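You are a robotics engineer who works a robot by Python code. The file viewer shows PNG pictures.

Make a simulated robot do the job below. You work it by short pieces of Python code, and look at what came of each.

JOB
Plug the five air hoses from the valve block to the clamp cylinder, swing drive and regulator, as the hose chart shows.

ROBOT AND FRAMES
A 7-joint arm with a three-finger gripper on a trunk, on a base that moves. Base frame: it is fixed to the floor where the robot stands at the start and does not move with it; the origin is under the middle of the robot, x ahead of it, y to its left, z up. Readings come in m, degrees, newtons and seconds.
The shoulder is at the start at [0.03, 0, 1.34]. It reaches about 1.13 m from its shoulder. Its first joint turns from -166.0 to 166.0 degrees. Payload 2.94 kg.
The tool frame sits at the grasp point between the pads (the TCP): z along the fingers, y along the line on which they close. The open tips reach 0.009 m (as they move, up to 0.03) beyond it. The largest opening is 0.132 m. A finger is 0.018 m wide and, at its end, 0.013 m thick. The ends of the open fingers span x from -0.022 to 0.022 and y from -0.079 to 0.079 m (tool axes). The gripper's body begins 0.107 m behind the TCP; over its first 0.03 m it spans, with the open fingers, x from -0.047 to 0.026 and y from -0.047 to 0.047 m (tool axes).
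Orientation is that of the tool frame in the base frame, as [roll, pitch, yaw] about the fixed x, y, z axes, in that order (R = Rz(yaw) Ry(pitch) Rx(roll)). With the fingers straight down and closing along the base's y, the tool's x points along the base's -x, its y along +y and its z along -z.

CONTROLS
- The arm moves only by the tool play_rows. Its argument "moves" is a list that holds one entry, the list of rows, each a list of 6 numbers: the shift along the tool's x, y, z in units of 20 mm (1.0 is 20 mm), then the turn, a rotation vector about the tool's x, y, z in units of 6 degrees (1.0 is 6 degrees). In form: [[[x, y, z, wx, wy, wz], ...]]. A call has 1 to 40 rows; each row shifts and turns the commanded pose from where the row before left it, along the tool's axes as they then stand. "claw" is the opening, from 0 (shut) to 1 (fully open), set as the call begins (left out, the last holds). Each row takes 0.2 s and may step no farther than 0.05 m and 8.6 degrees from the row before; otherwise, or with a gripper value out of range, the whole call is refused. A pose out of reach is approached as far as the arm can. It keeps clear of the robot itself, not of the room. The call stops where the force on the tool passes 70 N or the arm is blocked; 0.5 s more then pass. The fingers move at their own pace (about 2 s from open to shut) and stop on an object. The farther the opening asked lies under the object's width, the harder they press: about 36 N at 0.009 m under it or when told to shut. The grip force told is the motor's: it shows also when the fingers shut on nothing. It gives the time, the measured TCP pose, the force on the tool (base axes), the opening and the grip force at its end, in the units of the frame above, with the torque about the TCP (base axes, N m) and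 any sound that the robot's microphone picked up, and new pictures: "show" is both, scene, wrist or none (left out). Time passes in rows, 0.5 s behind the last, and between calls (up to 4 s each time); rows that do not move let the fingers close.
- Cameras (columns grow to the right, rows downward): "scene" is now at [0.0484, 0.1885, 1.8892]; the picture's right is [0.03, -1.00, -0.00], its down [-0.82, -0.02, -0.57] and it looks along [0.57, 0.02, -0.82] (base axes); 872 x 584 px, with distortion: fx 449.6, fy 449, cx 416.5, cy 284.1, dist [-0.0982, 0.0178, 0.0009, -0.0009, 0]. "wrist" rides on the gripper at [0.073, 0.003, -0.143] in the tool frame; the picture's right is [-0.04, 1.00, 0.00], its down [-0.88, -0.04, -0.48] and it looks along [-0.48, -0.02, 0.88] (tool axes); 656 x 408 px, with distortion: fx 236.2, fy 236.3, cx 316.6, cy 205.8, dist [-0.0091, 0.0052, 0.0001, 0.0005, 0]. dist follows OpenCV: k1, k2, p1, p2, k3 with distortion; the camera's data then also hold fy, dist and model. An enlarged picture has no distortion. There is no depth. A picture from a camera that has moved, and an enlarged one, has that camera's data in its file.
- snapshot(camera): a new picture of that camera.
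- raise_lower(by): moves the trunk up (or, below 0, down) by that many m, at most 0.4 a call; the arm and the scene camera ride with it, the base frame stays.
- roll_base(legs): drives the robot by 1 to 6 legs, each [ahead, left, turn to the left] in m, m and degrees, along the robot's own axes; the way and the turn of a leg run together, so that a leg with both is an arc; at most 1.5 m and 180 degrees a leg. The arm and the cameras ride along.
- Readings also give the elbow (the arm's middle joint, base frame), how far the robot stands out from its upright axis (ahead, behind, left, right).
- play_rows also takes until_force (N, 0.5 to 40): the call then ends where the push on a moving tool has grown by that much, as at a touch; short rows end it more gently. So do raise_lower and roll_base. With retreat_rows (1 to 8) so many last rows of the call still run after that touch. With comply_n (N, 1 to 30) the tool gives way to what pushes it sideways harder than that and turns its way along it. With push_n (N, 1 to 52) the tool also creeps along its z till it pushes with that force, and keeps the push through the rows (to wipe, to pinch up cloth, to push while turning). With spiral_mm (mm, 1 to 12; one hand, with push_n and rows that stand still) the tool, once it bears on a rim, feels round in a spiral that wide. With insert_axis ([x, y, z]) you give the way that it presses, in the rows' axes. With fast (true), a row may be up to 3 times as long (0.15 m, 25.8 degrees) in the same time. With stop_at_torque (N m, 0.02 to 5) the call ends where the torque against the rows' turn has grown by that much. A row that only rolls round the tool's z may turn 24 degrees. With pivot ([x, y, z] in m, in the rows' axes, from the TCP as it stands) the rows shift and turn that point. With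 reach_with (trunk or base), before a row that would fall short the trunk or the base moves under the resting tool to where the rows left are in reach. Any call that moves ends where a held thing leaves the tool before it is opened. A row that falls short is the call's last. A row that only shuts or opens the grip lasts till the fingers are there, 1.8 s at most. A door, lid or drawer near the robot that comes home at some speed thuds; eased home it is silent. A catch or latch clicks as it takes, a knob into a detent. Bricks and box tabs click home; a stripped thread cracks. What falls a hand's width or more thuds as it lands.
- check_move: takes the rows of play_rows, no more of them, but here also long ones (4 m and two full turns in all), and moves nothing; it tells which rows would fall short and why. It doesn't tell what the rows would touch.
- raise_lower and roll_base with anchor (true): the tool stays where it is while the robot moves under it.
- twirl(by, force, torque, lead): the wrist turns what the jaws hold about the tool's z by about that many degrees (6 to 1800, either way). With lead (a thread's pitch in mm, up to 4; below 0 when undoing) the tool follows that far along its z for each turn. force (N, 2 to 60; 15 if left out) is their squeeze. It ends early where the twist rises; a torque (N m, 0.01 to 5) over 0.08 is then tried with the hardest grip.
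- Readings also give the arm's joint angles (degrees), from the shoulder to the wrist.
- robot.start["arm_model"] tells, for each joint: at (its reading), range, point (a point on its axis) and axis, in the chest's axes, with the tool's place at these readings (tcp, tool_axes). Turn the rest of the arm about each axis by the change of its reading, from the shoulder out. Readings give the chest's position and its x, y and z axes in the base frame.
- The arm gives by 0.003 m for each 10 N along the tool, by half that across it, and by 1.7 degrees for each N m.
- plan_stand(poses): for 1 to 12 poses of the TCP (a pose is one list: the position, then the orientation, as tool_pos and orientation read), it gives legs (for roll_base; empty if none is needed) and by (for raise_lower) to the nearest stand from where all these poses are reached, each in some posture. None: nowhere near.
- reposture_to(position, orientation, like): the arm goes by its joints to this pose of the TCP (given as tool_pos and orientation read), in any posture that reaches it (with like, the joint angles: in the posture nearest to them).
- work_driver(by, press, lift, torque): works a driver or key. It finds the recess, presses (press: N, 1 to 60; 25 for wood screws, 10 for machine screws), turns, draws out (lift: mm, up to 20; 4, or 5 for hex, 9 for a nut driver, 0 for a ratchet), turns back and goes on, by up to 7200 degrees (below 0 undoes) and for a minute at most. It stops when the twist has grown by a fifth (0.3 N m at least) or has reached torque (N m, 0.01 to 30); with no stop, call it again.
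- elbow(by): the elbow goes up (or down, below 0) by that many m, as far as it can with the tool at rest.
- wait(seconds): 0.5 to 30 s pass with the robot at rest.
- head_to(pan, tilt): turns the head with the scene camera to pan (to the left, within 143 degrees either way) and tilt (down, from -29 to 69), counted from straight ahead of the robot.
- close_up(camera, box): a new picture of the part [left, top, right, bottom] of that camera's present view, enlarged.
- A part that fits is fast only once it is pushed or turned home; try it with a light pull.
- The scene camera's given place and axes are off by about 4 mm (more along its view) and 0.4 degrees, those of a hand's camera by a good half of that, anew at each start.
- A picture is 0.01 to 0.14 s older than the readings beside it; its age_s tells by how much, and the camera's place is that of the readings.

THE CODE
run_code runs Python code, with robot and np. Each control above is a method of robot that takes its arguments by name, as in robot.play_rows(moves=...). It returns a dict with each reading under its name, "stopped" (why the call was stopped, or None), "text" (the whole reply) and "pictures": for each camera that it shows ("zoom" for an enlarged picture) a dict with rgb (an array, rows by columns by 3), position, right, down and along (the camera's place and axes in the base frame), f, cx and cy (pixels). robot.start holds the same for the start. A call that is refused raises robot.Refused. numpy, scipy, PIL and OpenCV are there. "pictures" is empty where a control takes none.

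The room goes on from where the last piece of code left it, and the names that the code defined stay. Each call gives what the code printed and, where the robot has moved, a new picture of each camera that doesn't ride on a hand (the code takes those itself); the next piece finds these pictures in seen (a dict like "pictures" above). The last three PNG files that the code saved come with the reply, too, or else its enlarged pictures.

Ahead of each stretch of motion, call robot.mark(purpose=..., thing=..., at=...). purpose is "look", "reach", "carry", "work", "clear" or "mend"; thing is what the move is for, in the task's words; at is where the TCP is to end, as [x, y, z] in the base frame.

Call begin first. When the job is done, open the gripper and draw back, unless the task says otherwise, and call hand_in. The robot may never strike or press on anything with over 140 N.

Request:
begin()

```text
The code runs in /workdir/runs/start0.
t: 0.0
tool_pos: [0.3699, -0.3802, 1.1609]
orientation: [179.9, 0.0, 180.0]
wrist_force: [-0.2, 0.0, 0.9]
moment: [0.02, 0.0, -0.01]
grip_width: 0.132
finger_force: 0.0
joint angles: [48.4, 7.1, 31.2, 99.7, 0.1, 41.8, -48.5]
elbow: [0.1627, -0.1479, 1.7129]
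trunk travel left (down, up): [-0.404, 0.136]
robot x, y, heading: [0.0007, -0.003, -0.3]
stands out: [0.436, 0.27, 0.27, 0.469]
chest position: [0.0037, -0.0031, 1.3403]
chest axes: [[1.0, 0.0, -0.003], [0.0, 1.0, 0.0018], [0.003, -0.0018, 1.0]]
head pan, tilt: [1.5, 55.0]
at 0 s; pictures: scene
```

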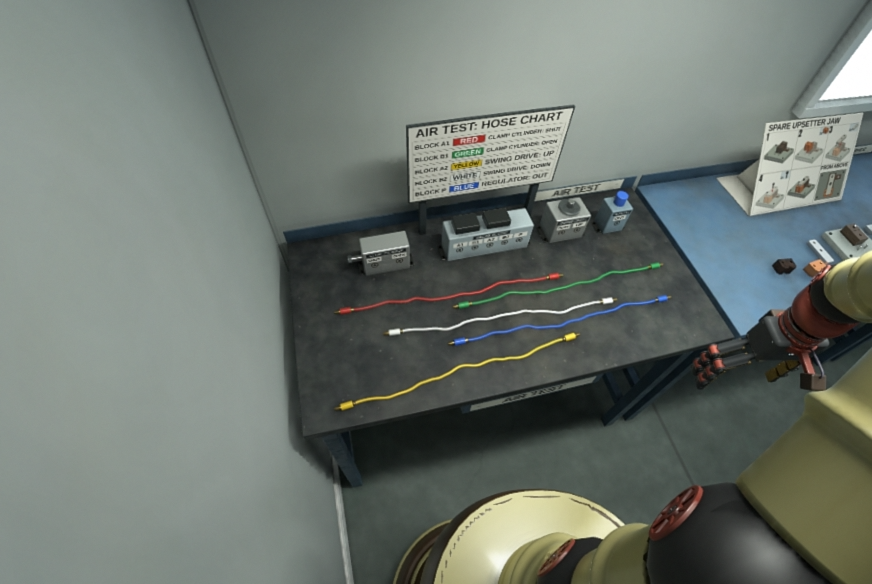

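```python
from PIL import Image
import os
print(robot.start.keys())
print(robot.start["arm_model"])
def save(p,name):
    Image.fromarray(p['rgb']).save(name)
for n,b in [('a',[395,95,585,215]),('b',[430,190,550,270]),('c',[530,175,650,255])]:
    r=robot.close_up(camera='scene',box=b); save(r['pictures']['zoom'],n+'.png')
print(r['text']); print({k:v for k,v in r['pictures']['zoom'].items() if k!='rgb'}, r['pictures']['zoom']['rgb'].shape)
```

```text
dict_keys(['stopped', 'text', 't', 'tool_pos', 'orientation', 'wrist_force', 'moment', 'grip_width', 'finger_force', 'joint angles', 'elbow', 'trunk travel left (down, up)', 'robot x, y, heading', 'stands out', 'chest position', 'chest axes', 'head pan, tilt', 'pictures', 'arm_model'])
{'at': [48.42, 7.14, 31.22, 99.74, 0.07, 41.79, -48.48], 'range': [[-164.0, 164.0], [-84.0, 118.0], [-26.0, 95.0], [2.0, 147.0], [-164.0, 164.0], [-115.0, 115.0], [-172.0, 172.0]], 'point': [[0.0265, 0.0021, -0.1769], [0.026, 0.0024, 0.0011], [0.0438, -0.018, 0.2231], [0.1571, -0.1459, 0.3732], [0.2363, -0.2352, 0.3031], [0.3614, -0.3758, 0.0948], [0.3617, -0.376, 0.0248]], 'axis': [[0.003, -0.0018, -1.0], [0.7481, 0.6636, 0.001], [0.7481, 0.6636, 0.001], [0.7481, 0.6636, 0.001], [0.4454, -0.5009, -0.7421], [0.7487, 0.6629, 0.0019], [0.0049, -0.0026, -1.0]], 'slides': [False, False, False, False, False, False, False], 'tcp': [0.3627, -0.3765, -0.1732], 'tool_axes': [[-1.0, 0.0, -0.0049], [0.0, 1.0, -0.0026], [0.0049, -0.0026, -1.0]]}
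6.84 times; it has an f, cx and cy of its own
{'position': array([0.0484, 0.1885, 1.8892]), 'right': array([ 0.0254, -0.9997, -0.0019]), 'down': array([-0.8207, -0.0198, -0.571 ]), 'along': array([ 0.5708,  0.016 , -0.8209]), 'f': 3074.4, 'cx': -781.9, 'cy': 779.0, 'age_s': 0.023} (583, 872, 3)
at 0 s; pictures: a.png, b.png, c.png
```

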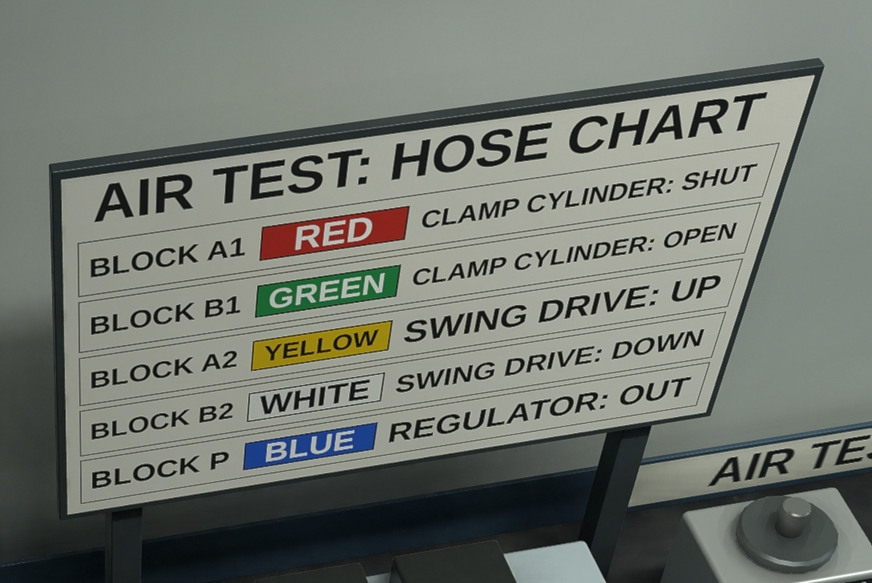

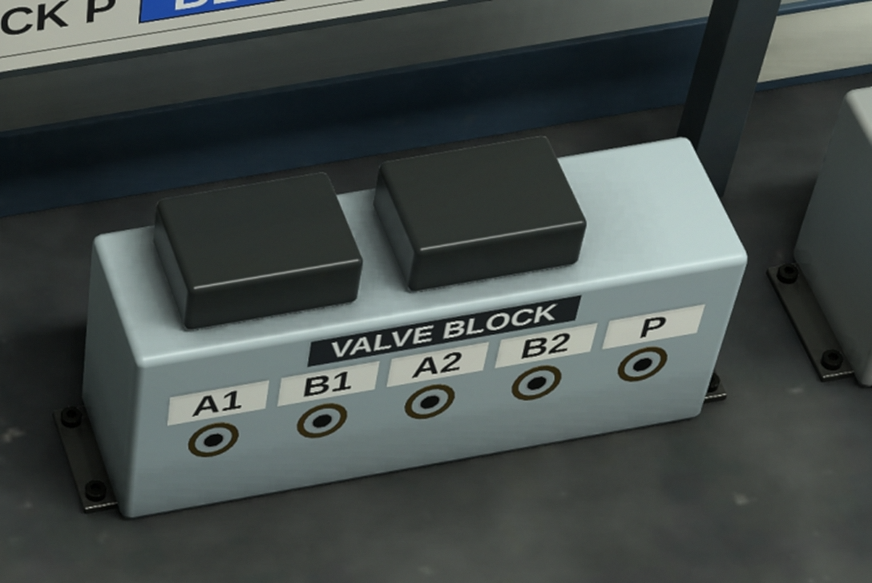

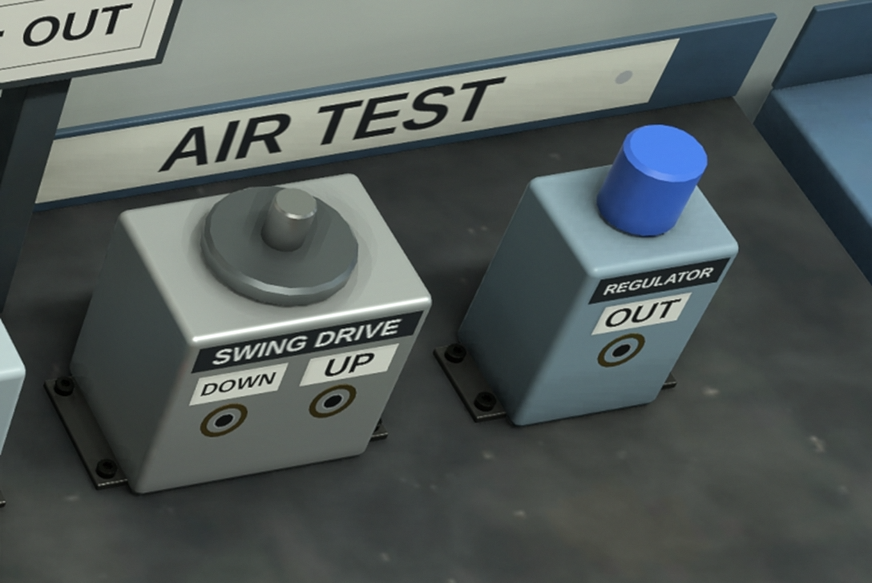

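```python
Z={}
for n,b in [('a',[335,215,425,285]),('b',[320,280,480,420]),('c',[540,245,690,355])]:
    r=robot.close_up(camera='scene',box=b); save(r['pictures']['zoom'],n+'.png'); Z[n]=r['pictures']['zoom']
print(robot.start['pictures'].keys())
```

```text
dict_keys(['scene', 'wrist'])
at 0 s; pictures: a.png, b.png, c.png
```

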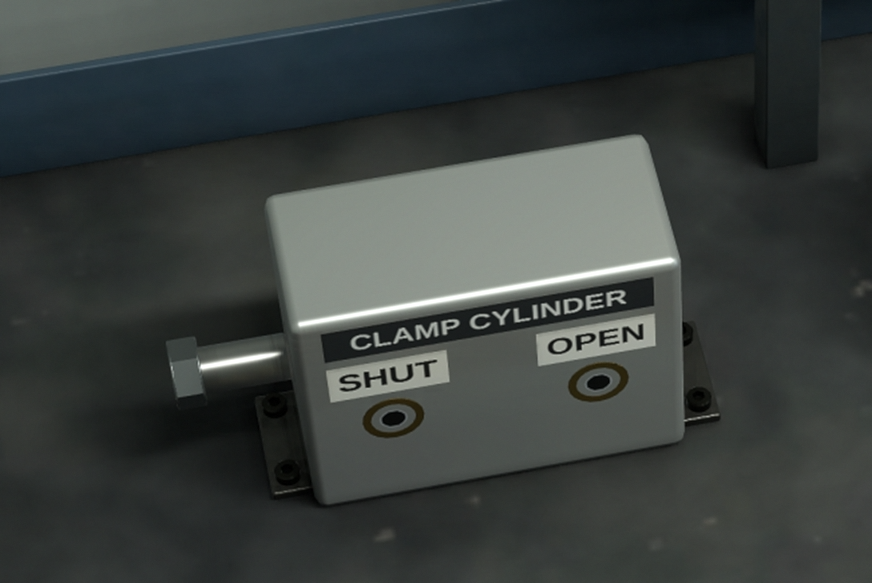

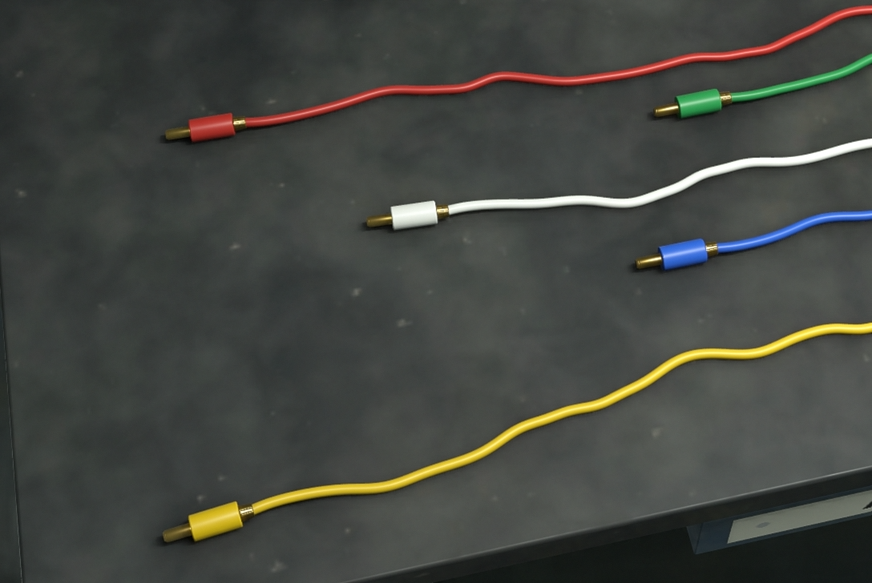

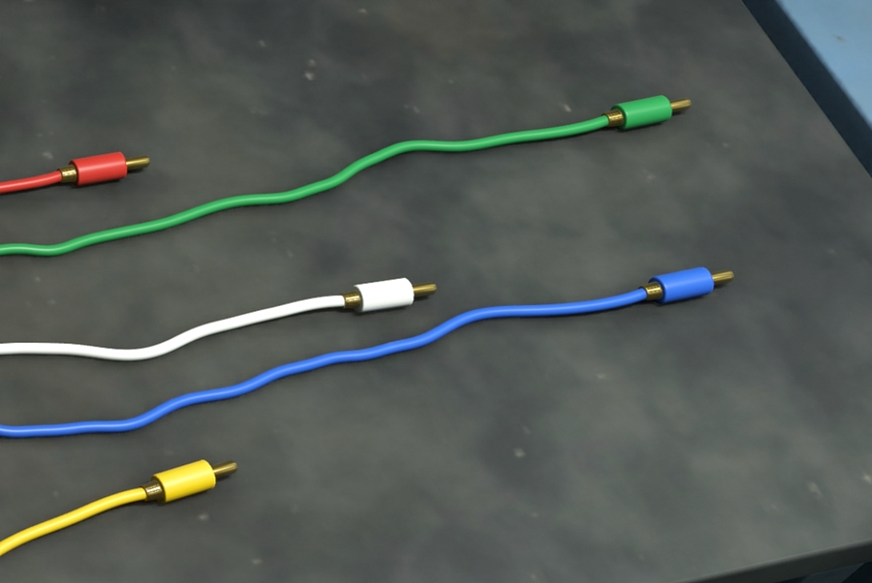

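```python
r=robot.snapshot(camera='wrist'); W0=r['pictures']['wrist']; save(W0,'a.png')
print({k:v for k,v in W0.items() if k!='rgb'})
r=robot.snapshot(camera='scene'); S0=r['pictures']['scene']
print({k:v for k,v in S0.items() if k!='rgb'})
Image.fromarray(S0['rgb']).resize((1744,1168),Image.LANCZOS).save('b.png')
```

```text
{'position': array([ 0.2969, -0.3763,  1.3048]), 'right': array([0.0432, 0.9991, 0.0012]), 'down': array([ 0.8795, -0.0386,  0.4743]), 'along': array([ 0.4739, -0.0194, -0.8803]), 'f': 236.2, 'cx': 316.6, 'cy': 205.8, 'fy': 236.3, 'dist': array([-0.0091,  0.0052,  0.0001,  0.0005,  0.    ]), 'model': 'radial', 'age_s': 0.031}
{'position': array([0.0484, 0.1885, 1.8892]), 'right': array([ 0.0254, -0.9997, -0.0019]), 'down': array([-0.8207, -0.0198, -0.571 ]), 'along': array([ 0.5708,  0.016 , -0.8209]), 'f': 449.6, 'cx': 416.5, 'cy': 284.1, 'fy': 449.0, 'dist': array([-0.0982,  0.0178,  0.0009, -0.0009,  0.    ]), 'model': 'radial', 'age_s': 0.023}
at 0 s; pictures: a.png, b.png
```

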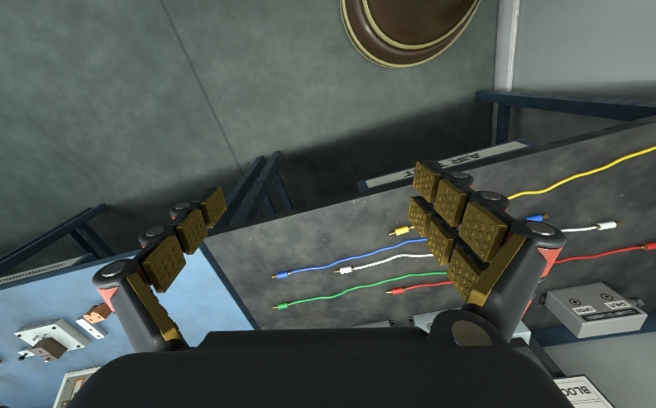

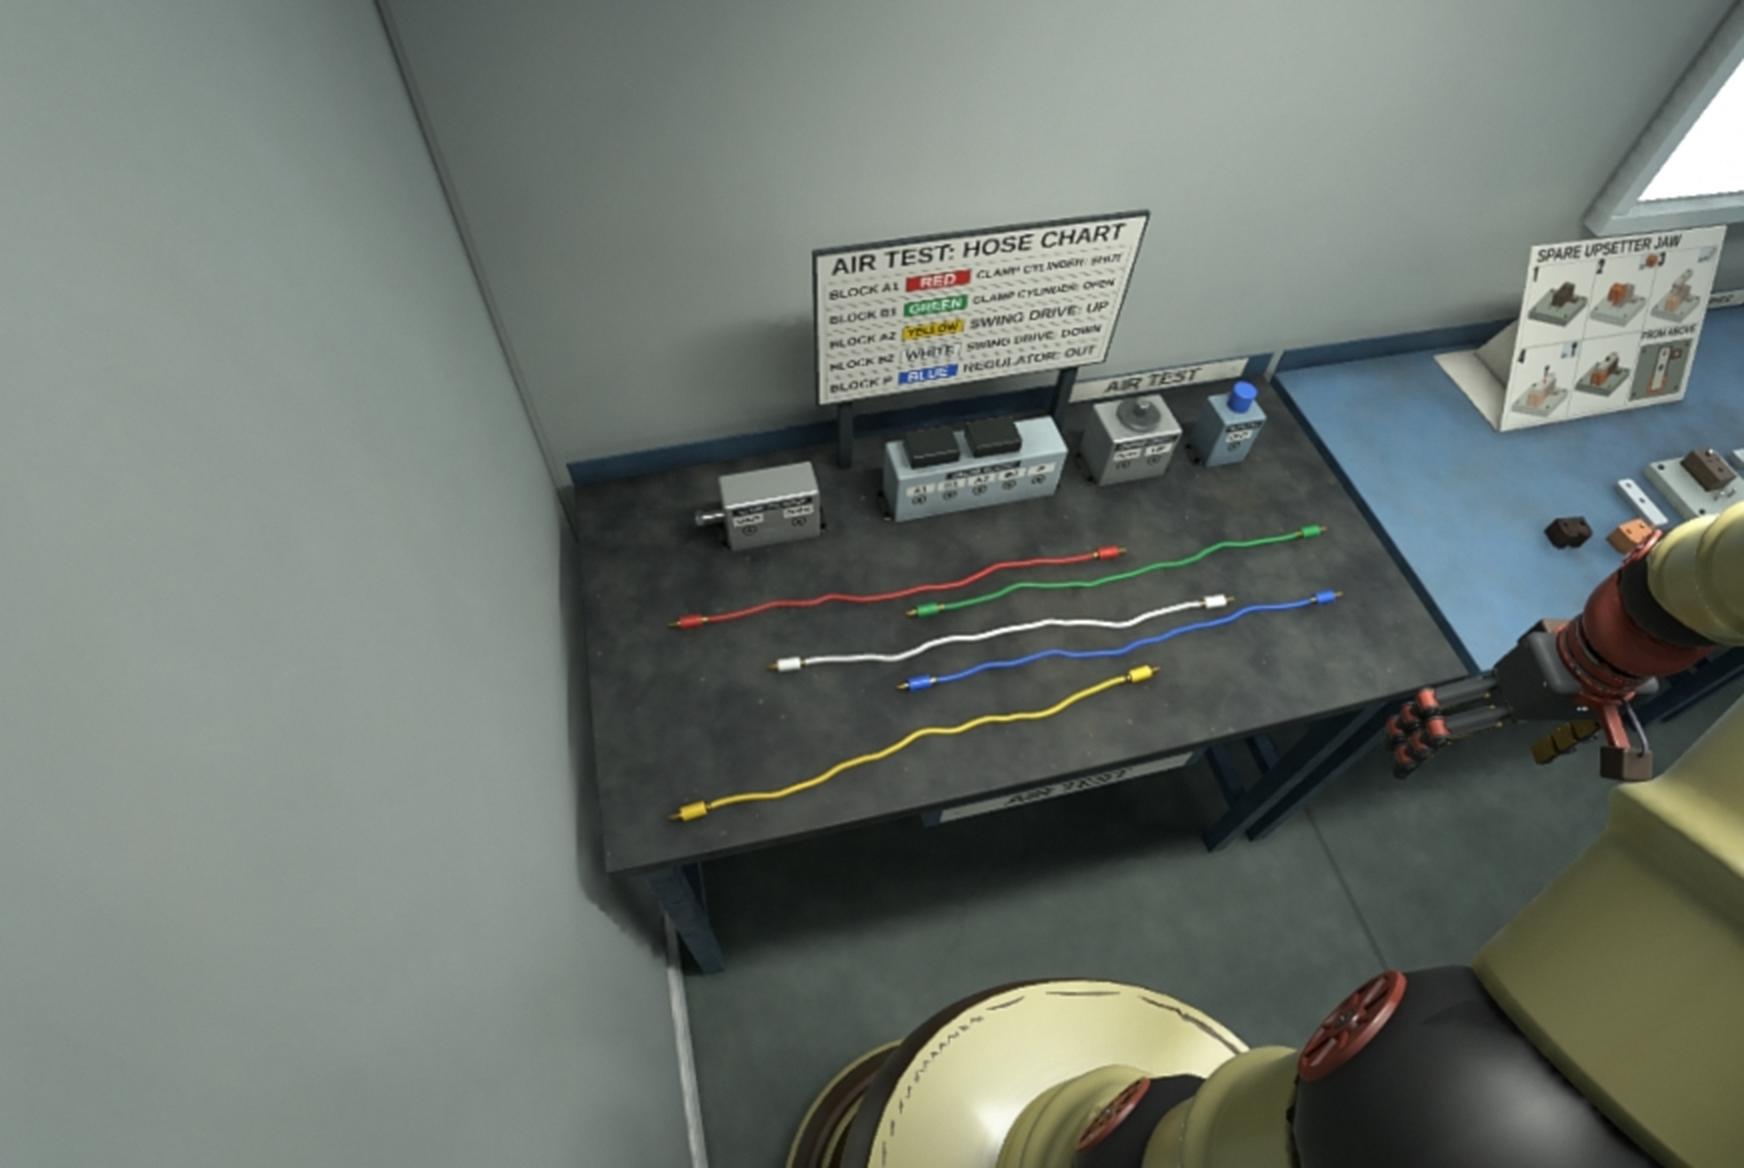

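```python
import cv2
from scipy.spatial.transform import Rotation as Rot
def zoom(cam,box,name=None):
    p=robot.close_up(camera=cam,box=[float(x) for x in box])['pictures']['zoom']
    if name: save(p,name)
    return p
def ray(p,u,v):
    if 'dist' in p and p['dist'] is not None:
        K=np.array([[p['f'],0,p['cx']],[0,p.get('fy',p['f']),p['cy']],[0,0,1]])
        x,y=cv2.undistortPointsIter(np.array([[[u,v]]],float),K,np.array(p['dist'],float),None,None,(cv2.TERM_CRITERIA_COUNT|cv2.TERM_CRITERIA_EPS,50,1e-9))[0,0]
    else:
        x=(u-p['cx'])/p['f']; y=(v-p['cy'])/p['f']
    d=x*np.array(p['right'])+y*np.array(p['down'])+np.array(p['along'])
    return np.array(p['position']),d/np.linalg.norm(d)
def proj(p,X):
    X=np.atleast_2d(X)-p['position']
    c=np.stack([X@p['right'],X@p['down'],X@p['along']],1)
    if 'dist' in p and p['dist'] is not None:
        K=np.array([[p['f'],0,p['cx']],[0,p.get('fy',p['f']),p['cy']],[0,0,1]])
        return cv2.projectPoints(c,np.zeros(3),np.zeros(3),K,np.array(p['dist'],float))[0][:,0]
    return np.stack([p['cx']+p['f']*c[:,0]/c[:,2],p['cy']+p['f']*c[:,1]/c[:,2]],1)
def onz(p,u,v,z):
    o,d=ray(p,u,v); return o+d*(z-o[2])/d[2]
def tri(rays):
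    A=np.zeros((3,3));b=np.zeros(3)
    for o,d in rays:
        M=np.eye(3)-np.outer(d,d);A+=M;b+=M@o
    X=np.linalg.solve(A,b)
    return X,[np.linalg.norm(np.cross(X-o,d)) for o,d in rays]
np.set_printoptions(precision=4,suppress=True,linewidth=150)
Z['w1']=zoom('wrist',[260,215,420,325],'a.png')
Z['w2']=zoom('wrist',[510,200,656,345],'b.png')
print(Z['w1']['rgb'].shape,Z['w2']['rgb'].shape)
```

```text
(412, 656, 3) (412, 656, 3)
at 0 s; pictures: a.png, b.png
```

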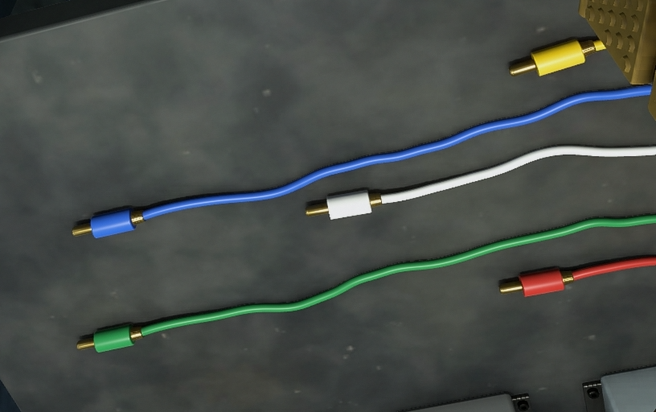

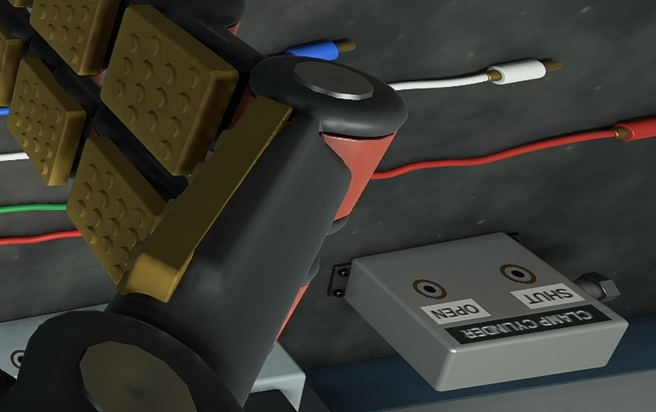

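```python
pairs={'greenR':(('c',642,111),('w1',113,338)),'blueR':(('c',683,284),('w1',112,223)),'whiteR':(('c',385,294),('w1',349,205)),'redR':(('c',99,167),('w1',542,282)),'yelR':(('c',185,480),('w1',558,57)),
'whiteL':(('b',414,214),('w2',517,71)),'shut':(('a',393,418),('w2',517,273)),'open':(('a',598,382),('w2',429,288))}
for k,(a,b) in pairs.items():
    print(k,*tri([ray(Z[a[0]],*a[1:]),ray(Z[b[0]],*b[1:])]))
```

```text
greenR [ 0.8497 -0.495   0.8571] [np.float64(0.00025881445495230603), np.float64(0.00025881445495224645)]
blueR [ 0.7311 -0.4819  0.8602] [np.float64(5.721007605424205e-05), np.float64(5.721007605423385e-05)]
whiteR [ 0.7207 -0.3212  0.861 ] [np.float64(0.0002891704115573752), np.float64(0.000289170411557308)]
redR [ 0.8025 -0.1823  0.8586] [np.float64(0.00015798829524352984), np.float64(0.00015798829524351333)]
yelR [ 0.6072 -0.1961  0.8598] [np.float64(0.0006849351877851527), np.float64(0.0006849351877853203)]
whiteL [0.6137 0.262  0.858 ] [np.float64(0.0012339249682860854), np.float64(0.0012339249682861938)]
shut [0.8052 0.3258 0.8929] [np.float64(0.0016932422596984886), np.float64(0.0016932422596984203)]
open [0.8218 0.2576 0.8928] [np.float64(0.0014294326597289722), np.float64(0.001429432659728887)]
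at 0 s; pictures: none, as the robot has not moved
```

```python
Z['vb']=zoom('scene',[430,190,550,270]); Z['sw']=zoom('scene',[530,175,650,255])
zt=0.851
for n,(u,v) in {'FL':(304,436),'FR':(740,337),'BL':(287,243),'BR':(634,187)}.items(): print(n,onz(S0,u,v,zt))
for n,(u,v) in {'vbL':(130,517),'vbR':(701,415)}.items(): print(n,onz(Z['vb'],u,v,zt))
for n,(u,v) in {'swL':(135,493),'swR':(364,455),'rgL':(517,426),'rgR':(654,402)}.items(): print(n,onz(Z['sw'],u,v,zt))
for n,(u,v) in {'clL':(322,505),'clR':(683,441)}.items(): print(n,onz(Z['a'],u,v,zt))
for n,(k,u,v) in {'A1':('vb',213,440),'B1':('vb',322,421),'A2':('vb',429,402),'B2':('vb',537,383),'P':('vb',643,364),'DOWN':('sw',224,420),'UP':('sw',332,401),'OUT':('sw',621,350),'SHUT':('a',393,418),'OPEN':('a',598,382)}.items(): print(n,onz(Z[k],u,v,0.893))
PL={'redL':('b',(165,136),(190,131),(233,124),(246,122)),'greenL':('b',(654,113),(678,107),(720,100),(733,97)),'whiteL':('b',(366,223),(392,218),(436,213),(449,211)),'blueL':('b',(636,265),(661,258),(705,251),(718,249)),'yelL':('b',(164,537),(190,527),(240,514),(253,511)),
'redR':('c',(149,161),(125,165),(75,173),(61,175)),'greenR':('c',(691,103),(670,107),(620,117),(607,120)),'whiteR':('c',(437,288),(412,291),(358,299),(344,301)),'blueR':('c',(733,275),(711,279),(659,290),(645,292)),'yelR':('c',(237,466),(213,473),(160,488),(146,492))}
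for n,v in PL.items():
    P=[onz(Z[v[0]],*q,0.859) for q in v[1:]]
    d=P[0]-P[3]
    print(n,(P[1]+P[2])/2,np.degrees(np.arctan2(d[1],d[0])).round(1),[round(np.linalg.norm(P[i]-P[i+1]),4) for i in range(3)])
```

```text
FL [0.3366 0.4574 0.851 ]
FR [ 0.6162 -0.6796  0.851 ]
BL [0.9131 0.6054 0.851 ]
BR [ 1.1942 -0.5259  0.851 ]
vbL [0.8555 0.1184 0.851 ]
vbR [ 0.9151 -0.1207  0.851 ]
swL [ 0.9331 -0.1903  0.851 ]
swR [ 0.9575 -0.2949  0.851 ]
rgL [ 0.9762 -0.3663  0.851 ]
rgR [ 0.992  -0.4309  0.851 ]
clL [0.7967 0.3534 0.851 ]
clR [0.8272 0.23   0.851 ]
A1 [0.8625 0.0876 0.893 ]
B1 [0.8733 0.0437 0.893 ]
A2 [0.8842 0.0003 0.893 ]
B2 [ 0.8952 -0.044   0.893 ]
P [ 0.9063 -0.0878  0.893 ]
DOWN [ 0.9392 -0.219   0.893 ]
UP [ 0.9512 -0.2673  0.893 ]
OUT [ 0.9839 -0.3987  0.893 ]
SHUT [0.803  0.3261 0.893 ]
OPEN [0.82   0.2579 0.893 ]
redL [0.6725 0.3974 0.859 ] 103.0 [np.float64(0.0163), np.float64(0.0281), np.float64(0.0085)]
greenL [0.6987 0.0791 0.859 ] 104.6 [np.float64(0.0166), np.float64(0.0284), np.float64(0.009)]
whiteL [0.6107 0.262  0.859 ] 100.7 [np.float64(0.0166), np.float64(0.0279), np.float64(0.0083)]
blueL [0.5873 0.0929 0.859 ] 103.6 [np.float64(0.0165), np.float64(0.0281), np.float64(0.0083)]
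yelL [0.4108 0.365  0.859 ] 108.5 [np.float64(0.0153), np.float64(0.0289), np.float64(0.0075)]
redR [ 0.8006 -0.1824  0.859 ] -77.9 [np.float64(0.0141), np.float64(0.0292), np.float64(0.0081)]
greenR [ 0.8478 -0.4955  0.859 ] -75.4 [np.float64(0.0131), np.float64(0.0312), np.float64(0.0082)]
whiteR [ 0.7211 -0.3219  0.859 ] -79.6 [np.float64(0.014), np.float64(0.0305), np.float64(0.0079)]
blueR [ 0.7317 -0.4837  0.859 ] -76.5 [np.float64(0.0129), np.float64(0.0309), np.float64(0.008)]
yelR [ 0.6066 -0.1969  0.859 ] -71.8 [np.float64(0.0136), np.float64(0.0297), np.float64(0.0078)]
at 0 s; pictures: 012_zoom.png, 013_zoom.png
```

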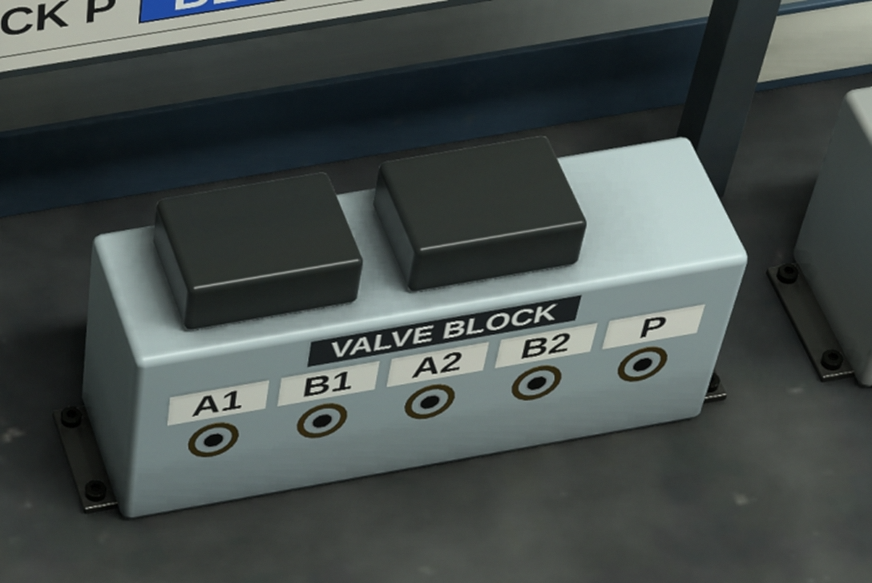

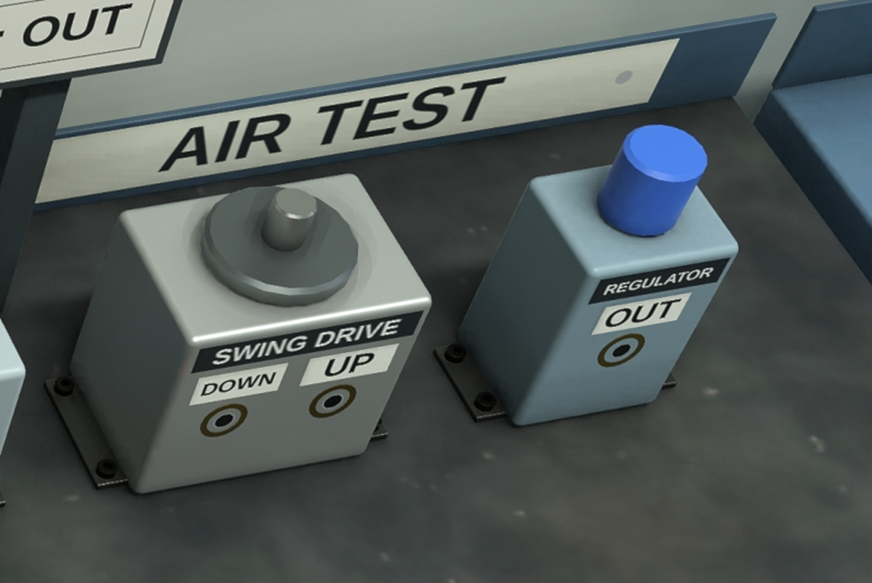

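```python
Z['g1']=zoom('wrist',[400,150,580,330],'a.png')
Z['g2']=zoom('scene',[680,290,850,410],'b.png')
Z['p1']=zoom('scene',[322,388,372,422],'c.png')
for q in [(335,465),(343,520),(349,580)]: 
    X=onz(S0,*q,0); print(X, X[0]*-0.241+X[1]*0.970)
```

```text
[0.4595 0.5328 0.    ] 0.40611226037016374
[0.2542 0.4783 0.    ] 0.4026699331855356
[0.0516 0.4356 0.    ] 0.410103832676874
at 0 s; pictures: a.png, b.png, c.png
```

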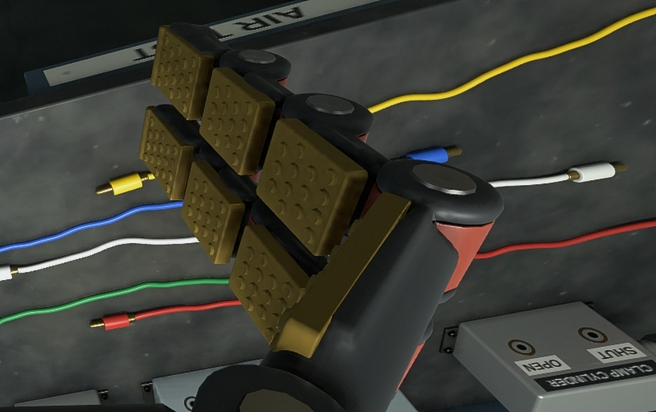

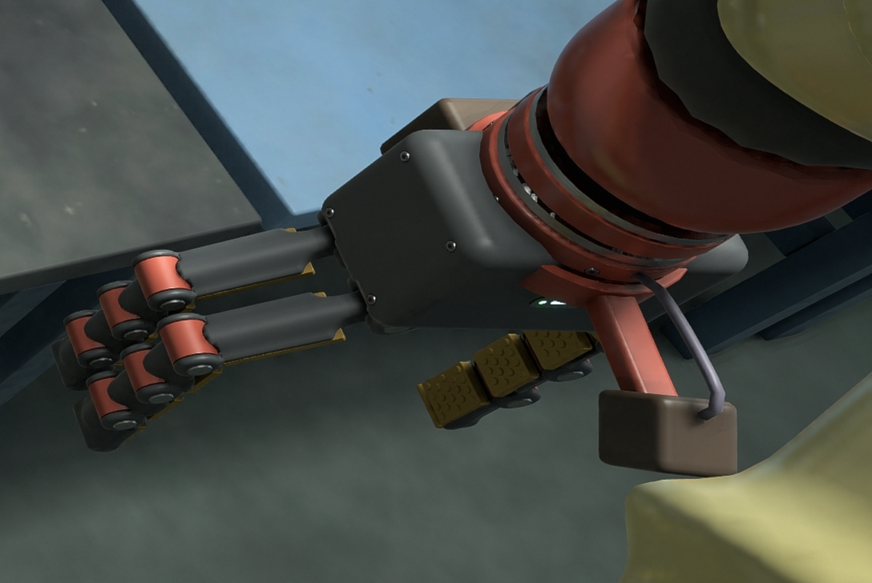

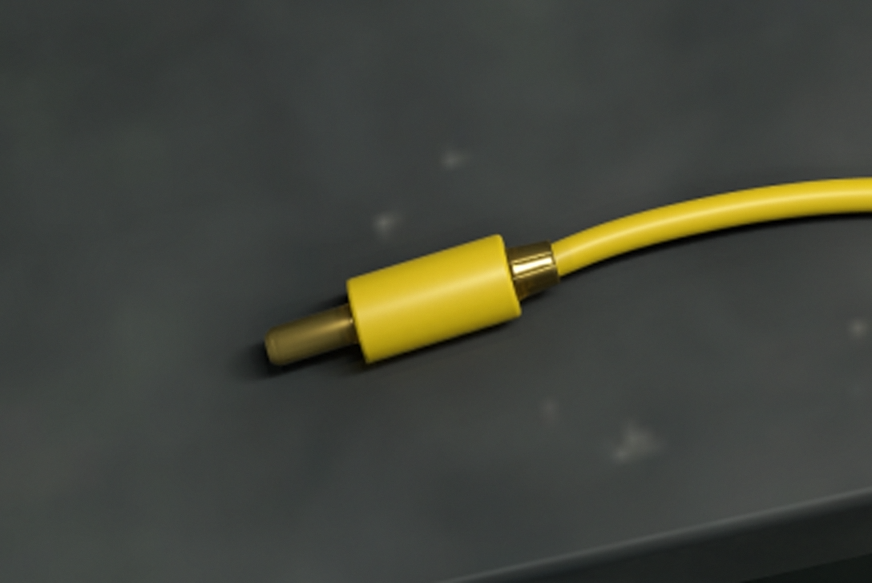

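```python
def Rof(o): return Rot.from_euler('xyz',o,degrees=True).as_matrix()
st=robot.start
def totool(p,st):
    R=Rof(st['orientation']); t=np.array(st['tool_pos'])
    q=dict(p); q['position']=R.T@(p['position']-t)
    for k in ('right','down','along'): q[k]=R.T@p[k]
    return q
g=totool(Z['g1'],st); print(g['position'],g['right'],g['down'],g['along'])
def onplane(p,u,v,n,c):
    o,d=ray(p,u,v); n=np.array(n,float); return o+d*(c-o@n)/(d@n)
for q in [(162,25),(152,83),(196,54),(187,115),(148,107),(139,158),(177,147),(171,199)]:
    print(q,onplane(g,*q,[0,1,0],0.066))
TH=np.radians(14.0)
A=np.array([np.cos(TH),np.sin(TH),0]); B=np.array([-np.sin(TH),np.cos(TH),0]); UP=np.array([0,0,1.])
def ab(X): X=np.array(X); return np.array([X@A,X@B,X[2]])
def xy(a,b,z): return a*A+b*B+z*UP
def Rdown(h):  # fingers down, tool -x along heading h (deg)
    return Rof([180,0,180+h])
poses=[[*xy(0.835,0.123,0.915),180,0,194],[*xy(0.835,-0.624,0.915),180,0,194],[*xy(0.748,0.223,0.88),180,0,284],[*xy(0.703,-0.685,0.88),180,0,104],[*xy(0.486,0.255,0.88),180,0,284],[*xy(0.541,-0.337,0.88),180,0,104]]
poses=[[float(x) if i<3 else float((x+180)%360-180) for i,x in enumerate(p)] for p in poses]
print(robot.plan_stand(poses=poses))
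```

```text
[ 0.073   0.0042 -0.1439] [-0.0432  0.9991  0.0005] [-0.8795 -0.0378 -0.4744] [-0.4739 -0.0209  0.8803]
(162, 25) [0.0243 0.066  0.0014]
(152, 83) [0.0067 0.066  0.0018]
(196, 54) [ 0.0241  0.066  -0.0206]
(187, 115) [ 0.0083  0.066  -0.0222]
(148, 107) [-0.0012  0.066   0.0018]
(139, 158) [-0.0195  0.066   0.0023]
(177, 147) [-0.0022  0.066  -0.0204]
(171, 199) [-0.0173  0.066  -0.0228]
{'stopped': None, 'text': 'legs: [[0.3, -0.15, 0.0]]\nby: 0.0', 'legs': [[0.3, -0.15, 0.0]], 'by': 0.0, 'pictures': {}}
at 0 s; pictures: scene
```

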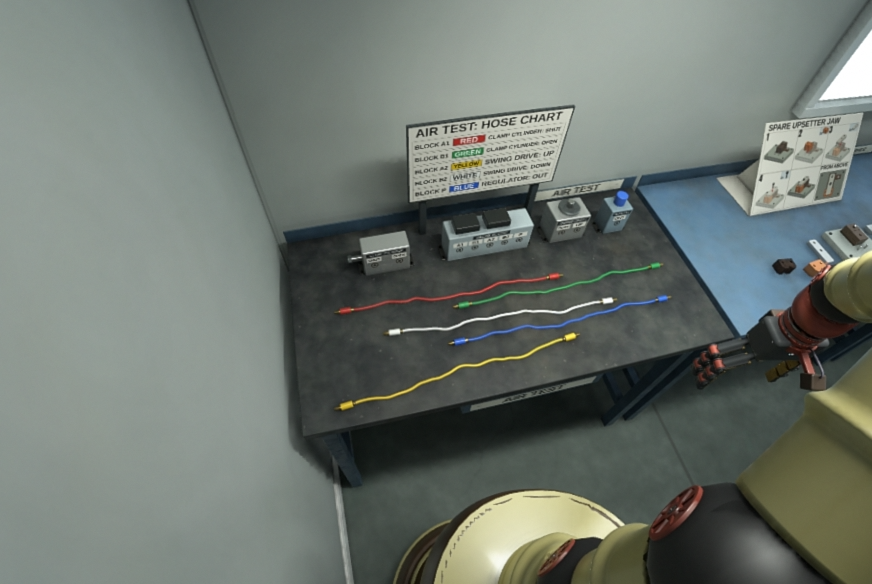

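```python
robot.mark(purpose="reach",thing="the air hoses on the bench",at=[0.64,-0.48,1.16])
r=robot.roll_base(legs=[[0.163,-0.22,14.3]]); print(r['text']); st=r
```

```text
t: 2.6
tool_pos: [0.6427, -0.4823, 1.162]
orientation: [179.9, -0.2, -166.1]
wrist_force: [0.0, 0.1, 0.0]
moment: [-0.06, -0.05, 0.0]
grip_width: 0.132
finger_force: 0.0
joint angles: [48.4, 7.1, 31.2, 99.7, 0.1, 41.9, -48.5]
elbow: [0.3844, -0.3082, 1.7107]
trunk travel left (down, up): [-0.404, 0.136]
robot x, y, heading: [0.1944, -0.2008, 14.1]
stands out: [0.436, 0.271, 0.27, 0.469]
chest position: [0.1957, -0.202, 1.3401]
chest axes: [[0.9709, 0.2396, -0.0032], [-0.2396, 0.9709, 0.0021], [0.0036, -0.0012, 1.0]]
head pan, tilt: [1.5, 55.0]
at 3 s; pictures: scene
```

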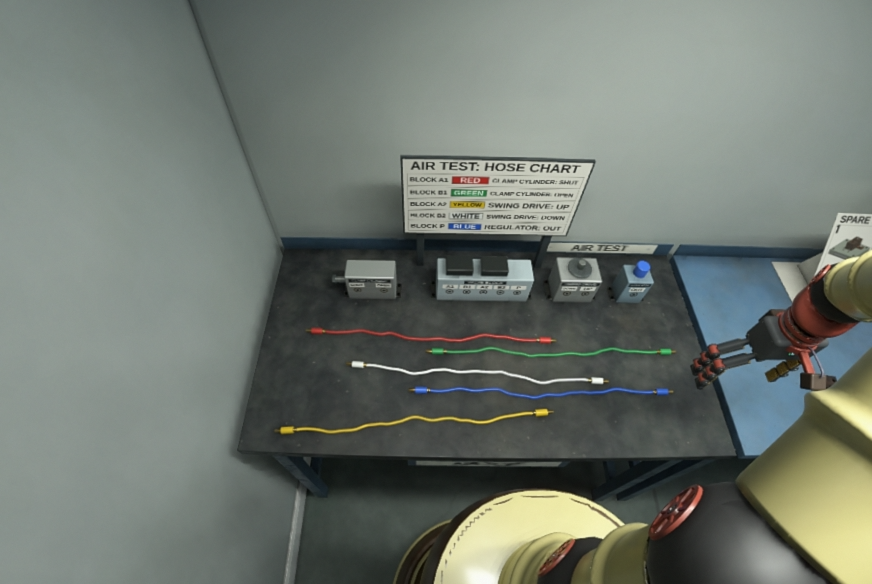

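```python
S1=robot.snapshot(camera='scene')['pictures']['scene']
W1=robot.snapshot(camera='wrist')['pictures']['wrist']; save(W1,'w.png')
Z['cl2']=zoom('scene',[320,245,440,325],'a.png')
Z['vb2']=zoom('scene',[425,240,545,320],'b.png')
Z['sw2']=zoom('scene',[540,240,660,320],'c.png')
print(S1['position'])
```

```text
[ 0.1941 -0.0062  1.8893]
at 3 s; pictures: a.png, b.png, c.png
```

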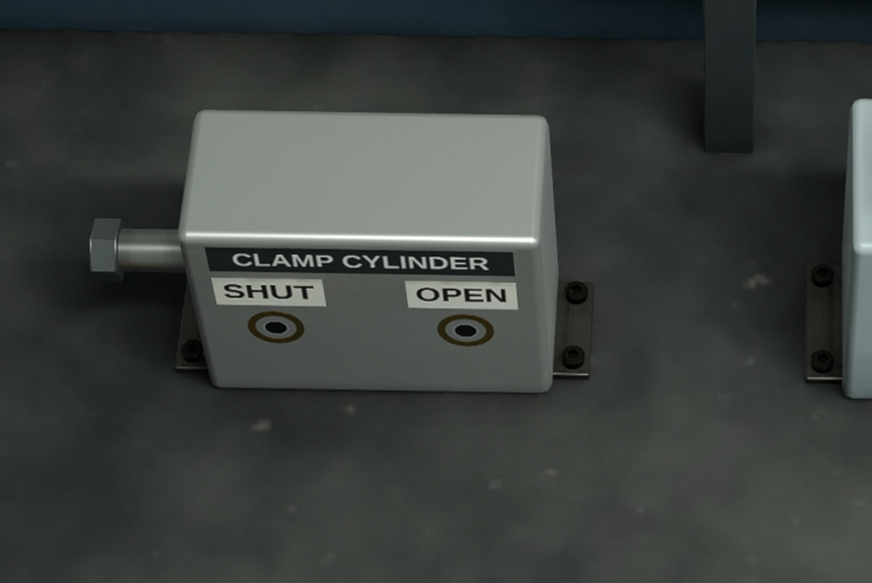

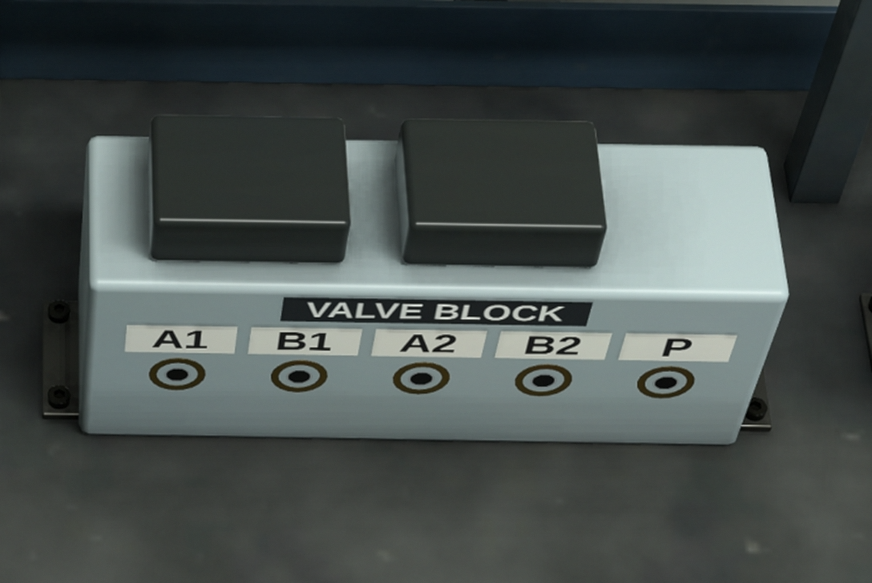

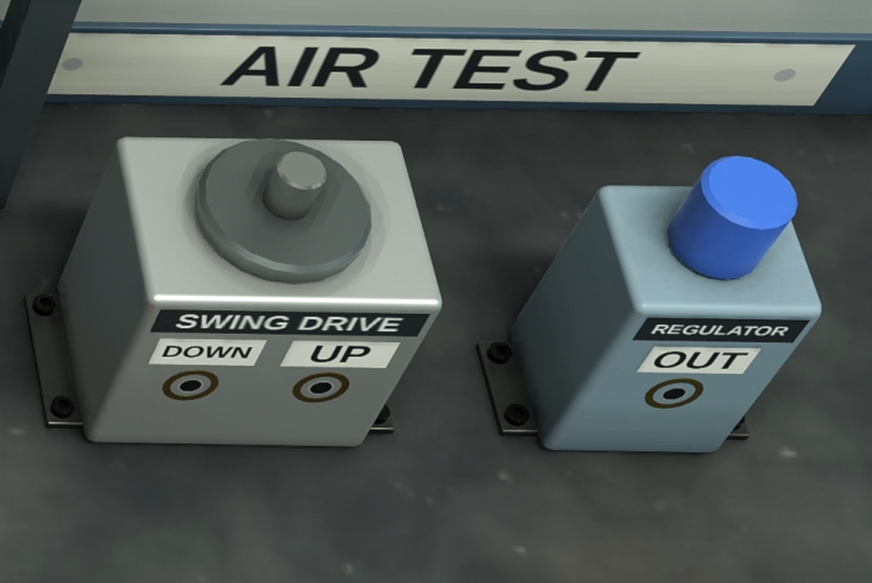

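```python
p1={'A1':('vb',213,440),'B1':('vb',322,421),'A2':('vb',429,402),'B2':('vb',537,383),'P':('vb',643,364),'DOWN':('sw',224,420),'UP':('sw',332,401),'OUT':('sw',621,350),'SHUT':('a',393,418),'OPEN':('a',598,382)}
p2={'A1':('vb2',177,374),'B1':('vb2',299,376),'A2':('vb2',421,378),'B2':('vb2',543,381),'P':('vb2',666,383),'DOWN':('sw2',190,385),'UP':('sw2',321,387),'OUT':('sw2',674,393),'SHUT':('cl2',276,327),'OPEN':('cl2',465,330)}
PORT={}
for k in p1:
    X,e=tri([ray(Z[p1[k][0]],*p1[k][1:]),ray(Z[p2[k][0]],*p2[k][1:])])
    PORT[k]=onz(Z[p2[k][0]],*p2[k][1:],0.893)
    print(k,ab(X),np.round(e,4),ab(PORT[k]),ab(onz(Z[p1[k][0]],*p1[k][1:],0.893)))
for n,(k,u,v) in {'vb top':('vb2',400,285),'sol':('vb2',250,219),'sw':('sw2',300,300),'rg':('sw2',720,308),'cl':('cl2',360,238)}.items(): print(n,ab(onplane(Z[k],u,v,A,0.86)))
Z['hl']=zoom('scene',[270,315,450,440],'a.png')
Z['hr']=zoom('scene',[520,320,690,430],'b.png')
Image.fromarray(W1['rgb']).resize((1312,816),Image.LANCZOS).save('c.png')
```

```text
A1 [ 0.8582 -0.1239  0.8924] [0.0003 0.0003] [ 0.8575 -0.1239  0.893 ] [ 0.8581 -0.1236  0.893 ]
B1 [ 0.8583 -0.1691  0.8923] [0.0002 0.0002] [ 0.8576 -0.1691  0.893 ] [ 0.858  -0.1688  0.893 ]
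A2 [ 0.8593 -0.2145  0.8909] [0.0003 0.0003] [ 0.8576 -0.2142  0.893 ] [ 0.858  -0.2137  0.893 ]
B2 [ 0.8574 -0.2591  0.8933] [0.0003 0.0003] [ 0.8573 -0.2593  0.893 ] [ 0.858  -0.2593  0.893 ]
P [ 0.8581 -0.3047  0.8925] [0.0004 0.0004] [ 0.8574 -0.3047  0.893 ] [ 0.8582 -0.3045  0.893 ]
DOWN [ 0.8593 -0.4406  0.8915] [0.0002 0.0002] [ 0.8581 -0.4401  0.893 ] [ 0.8583 -0.4397  0.893 ]
UP [ 0.8616 -0.4926  0.8883] [0.0002 0.0002] [ 0.8582 -0.4905  0.893 ] [ 0.8582 -0.4894  0.893 ]
OUT [ 0.8623 -0.6293  0.8875] [0.0002 0.0002] [ 0.8584 -0.6262  0.893 ] [ 0.8583 -0.6249  0.893 ]
SHUT [0.8571 0.122  0.8937] [0.0004 0.0004] [0.8571 0.122  0.893 ] [0.8581 0.1221 0.893 ]
OPEN [0.8567 0.052  0.8943] [0.0003 0.0003] [0.8573 0.052  0.893 ] [0.858  0.0519 0.893 ]
vb top [ 0.86   -0.2002  0.9487]
sol [ 0.86   -0.1438  0.9865]
sw [ 0.86   -0.4661  0.9481]
rg [ 0.86   -0.6216  0.9477]
cl [0.86   0.0864 0.9465]
at 3 s; pictures: a.png, b.png, c.png
```

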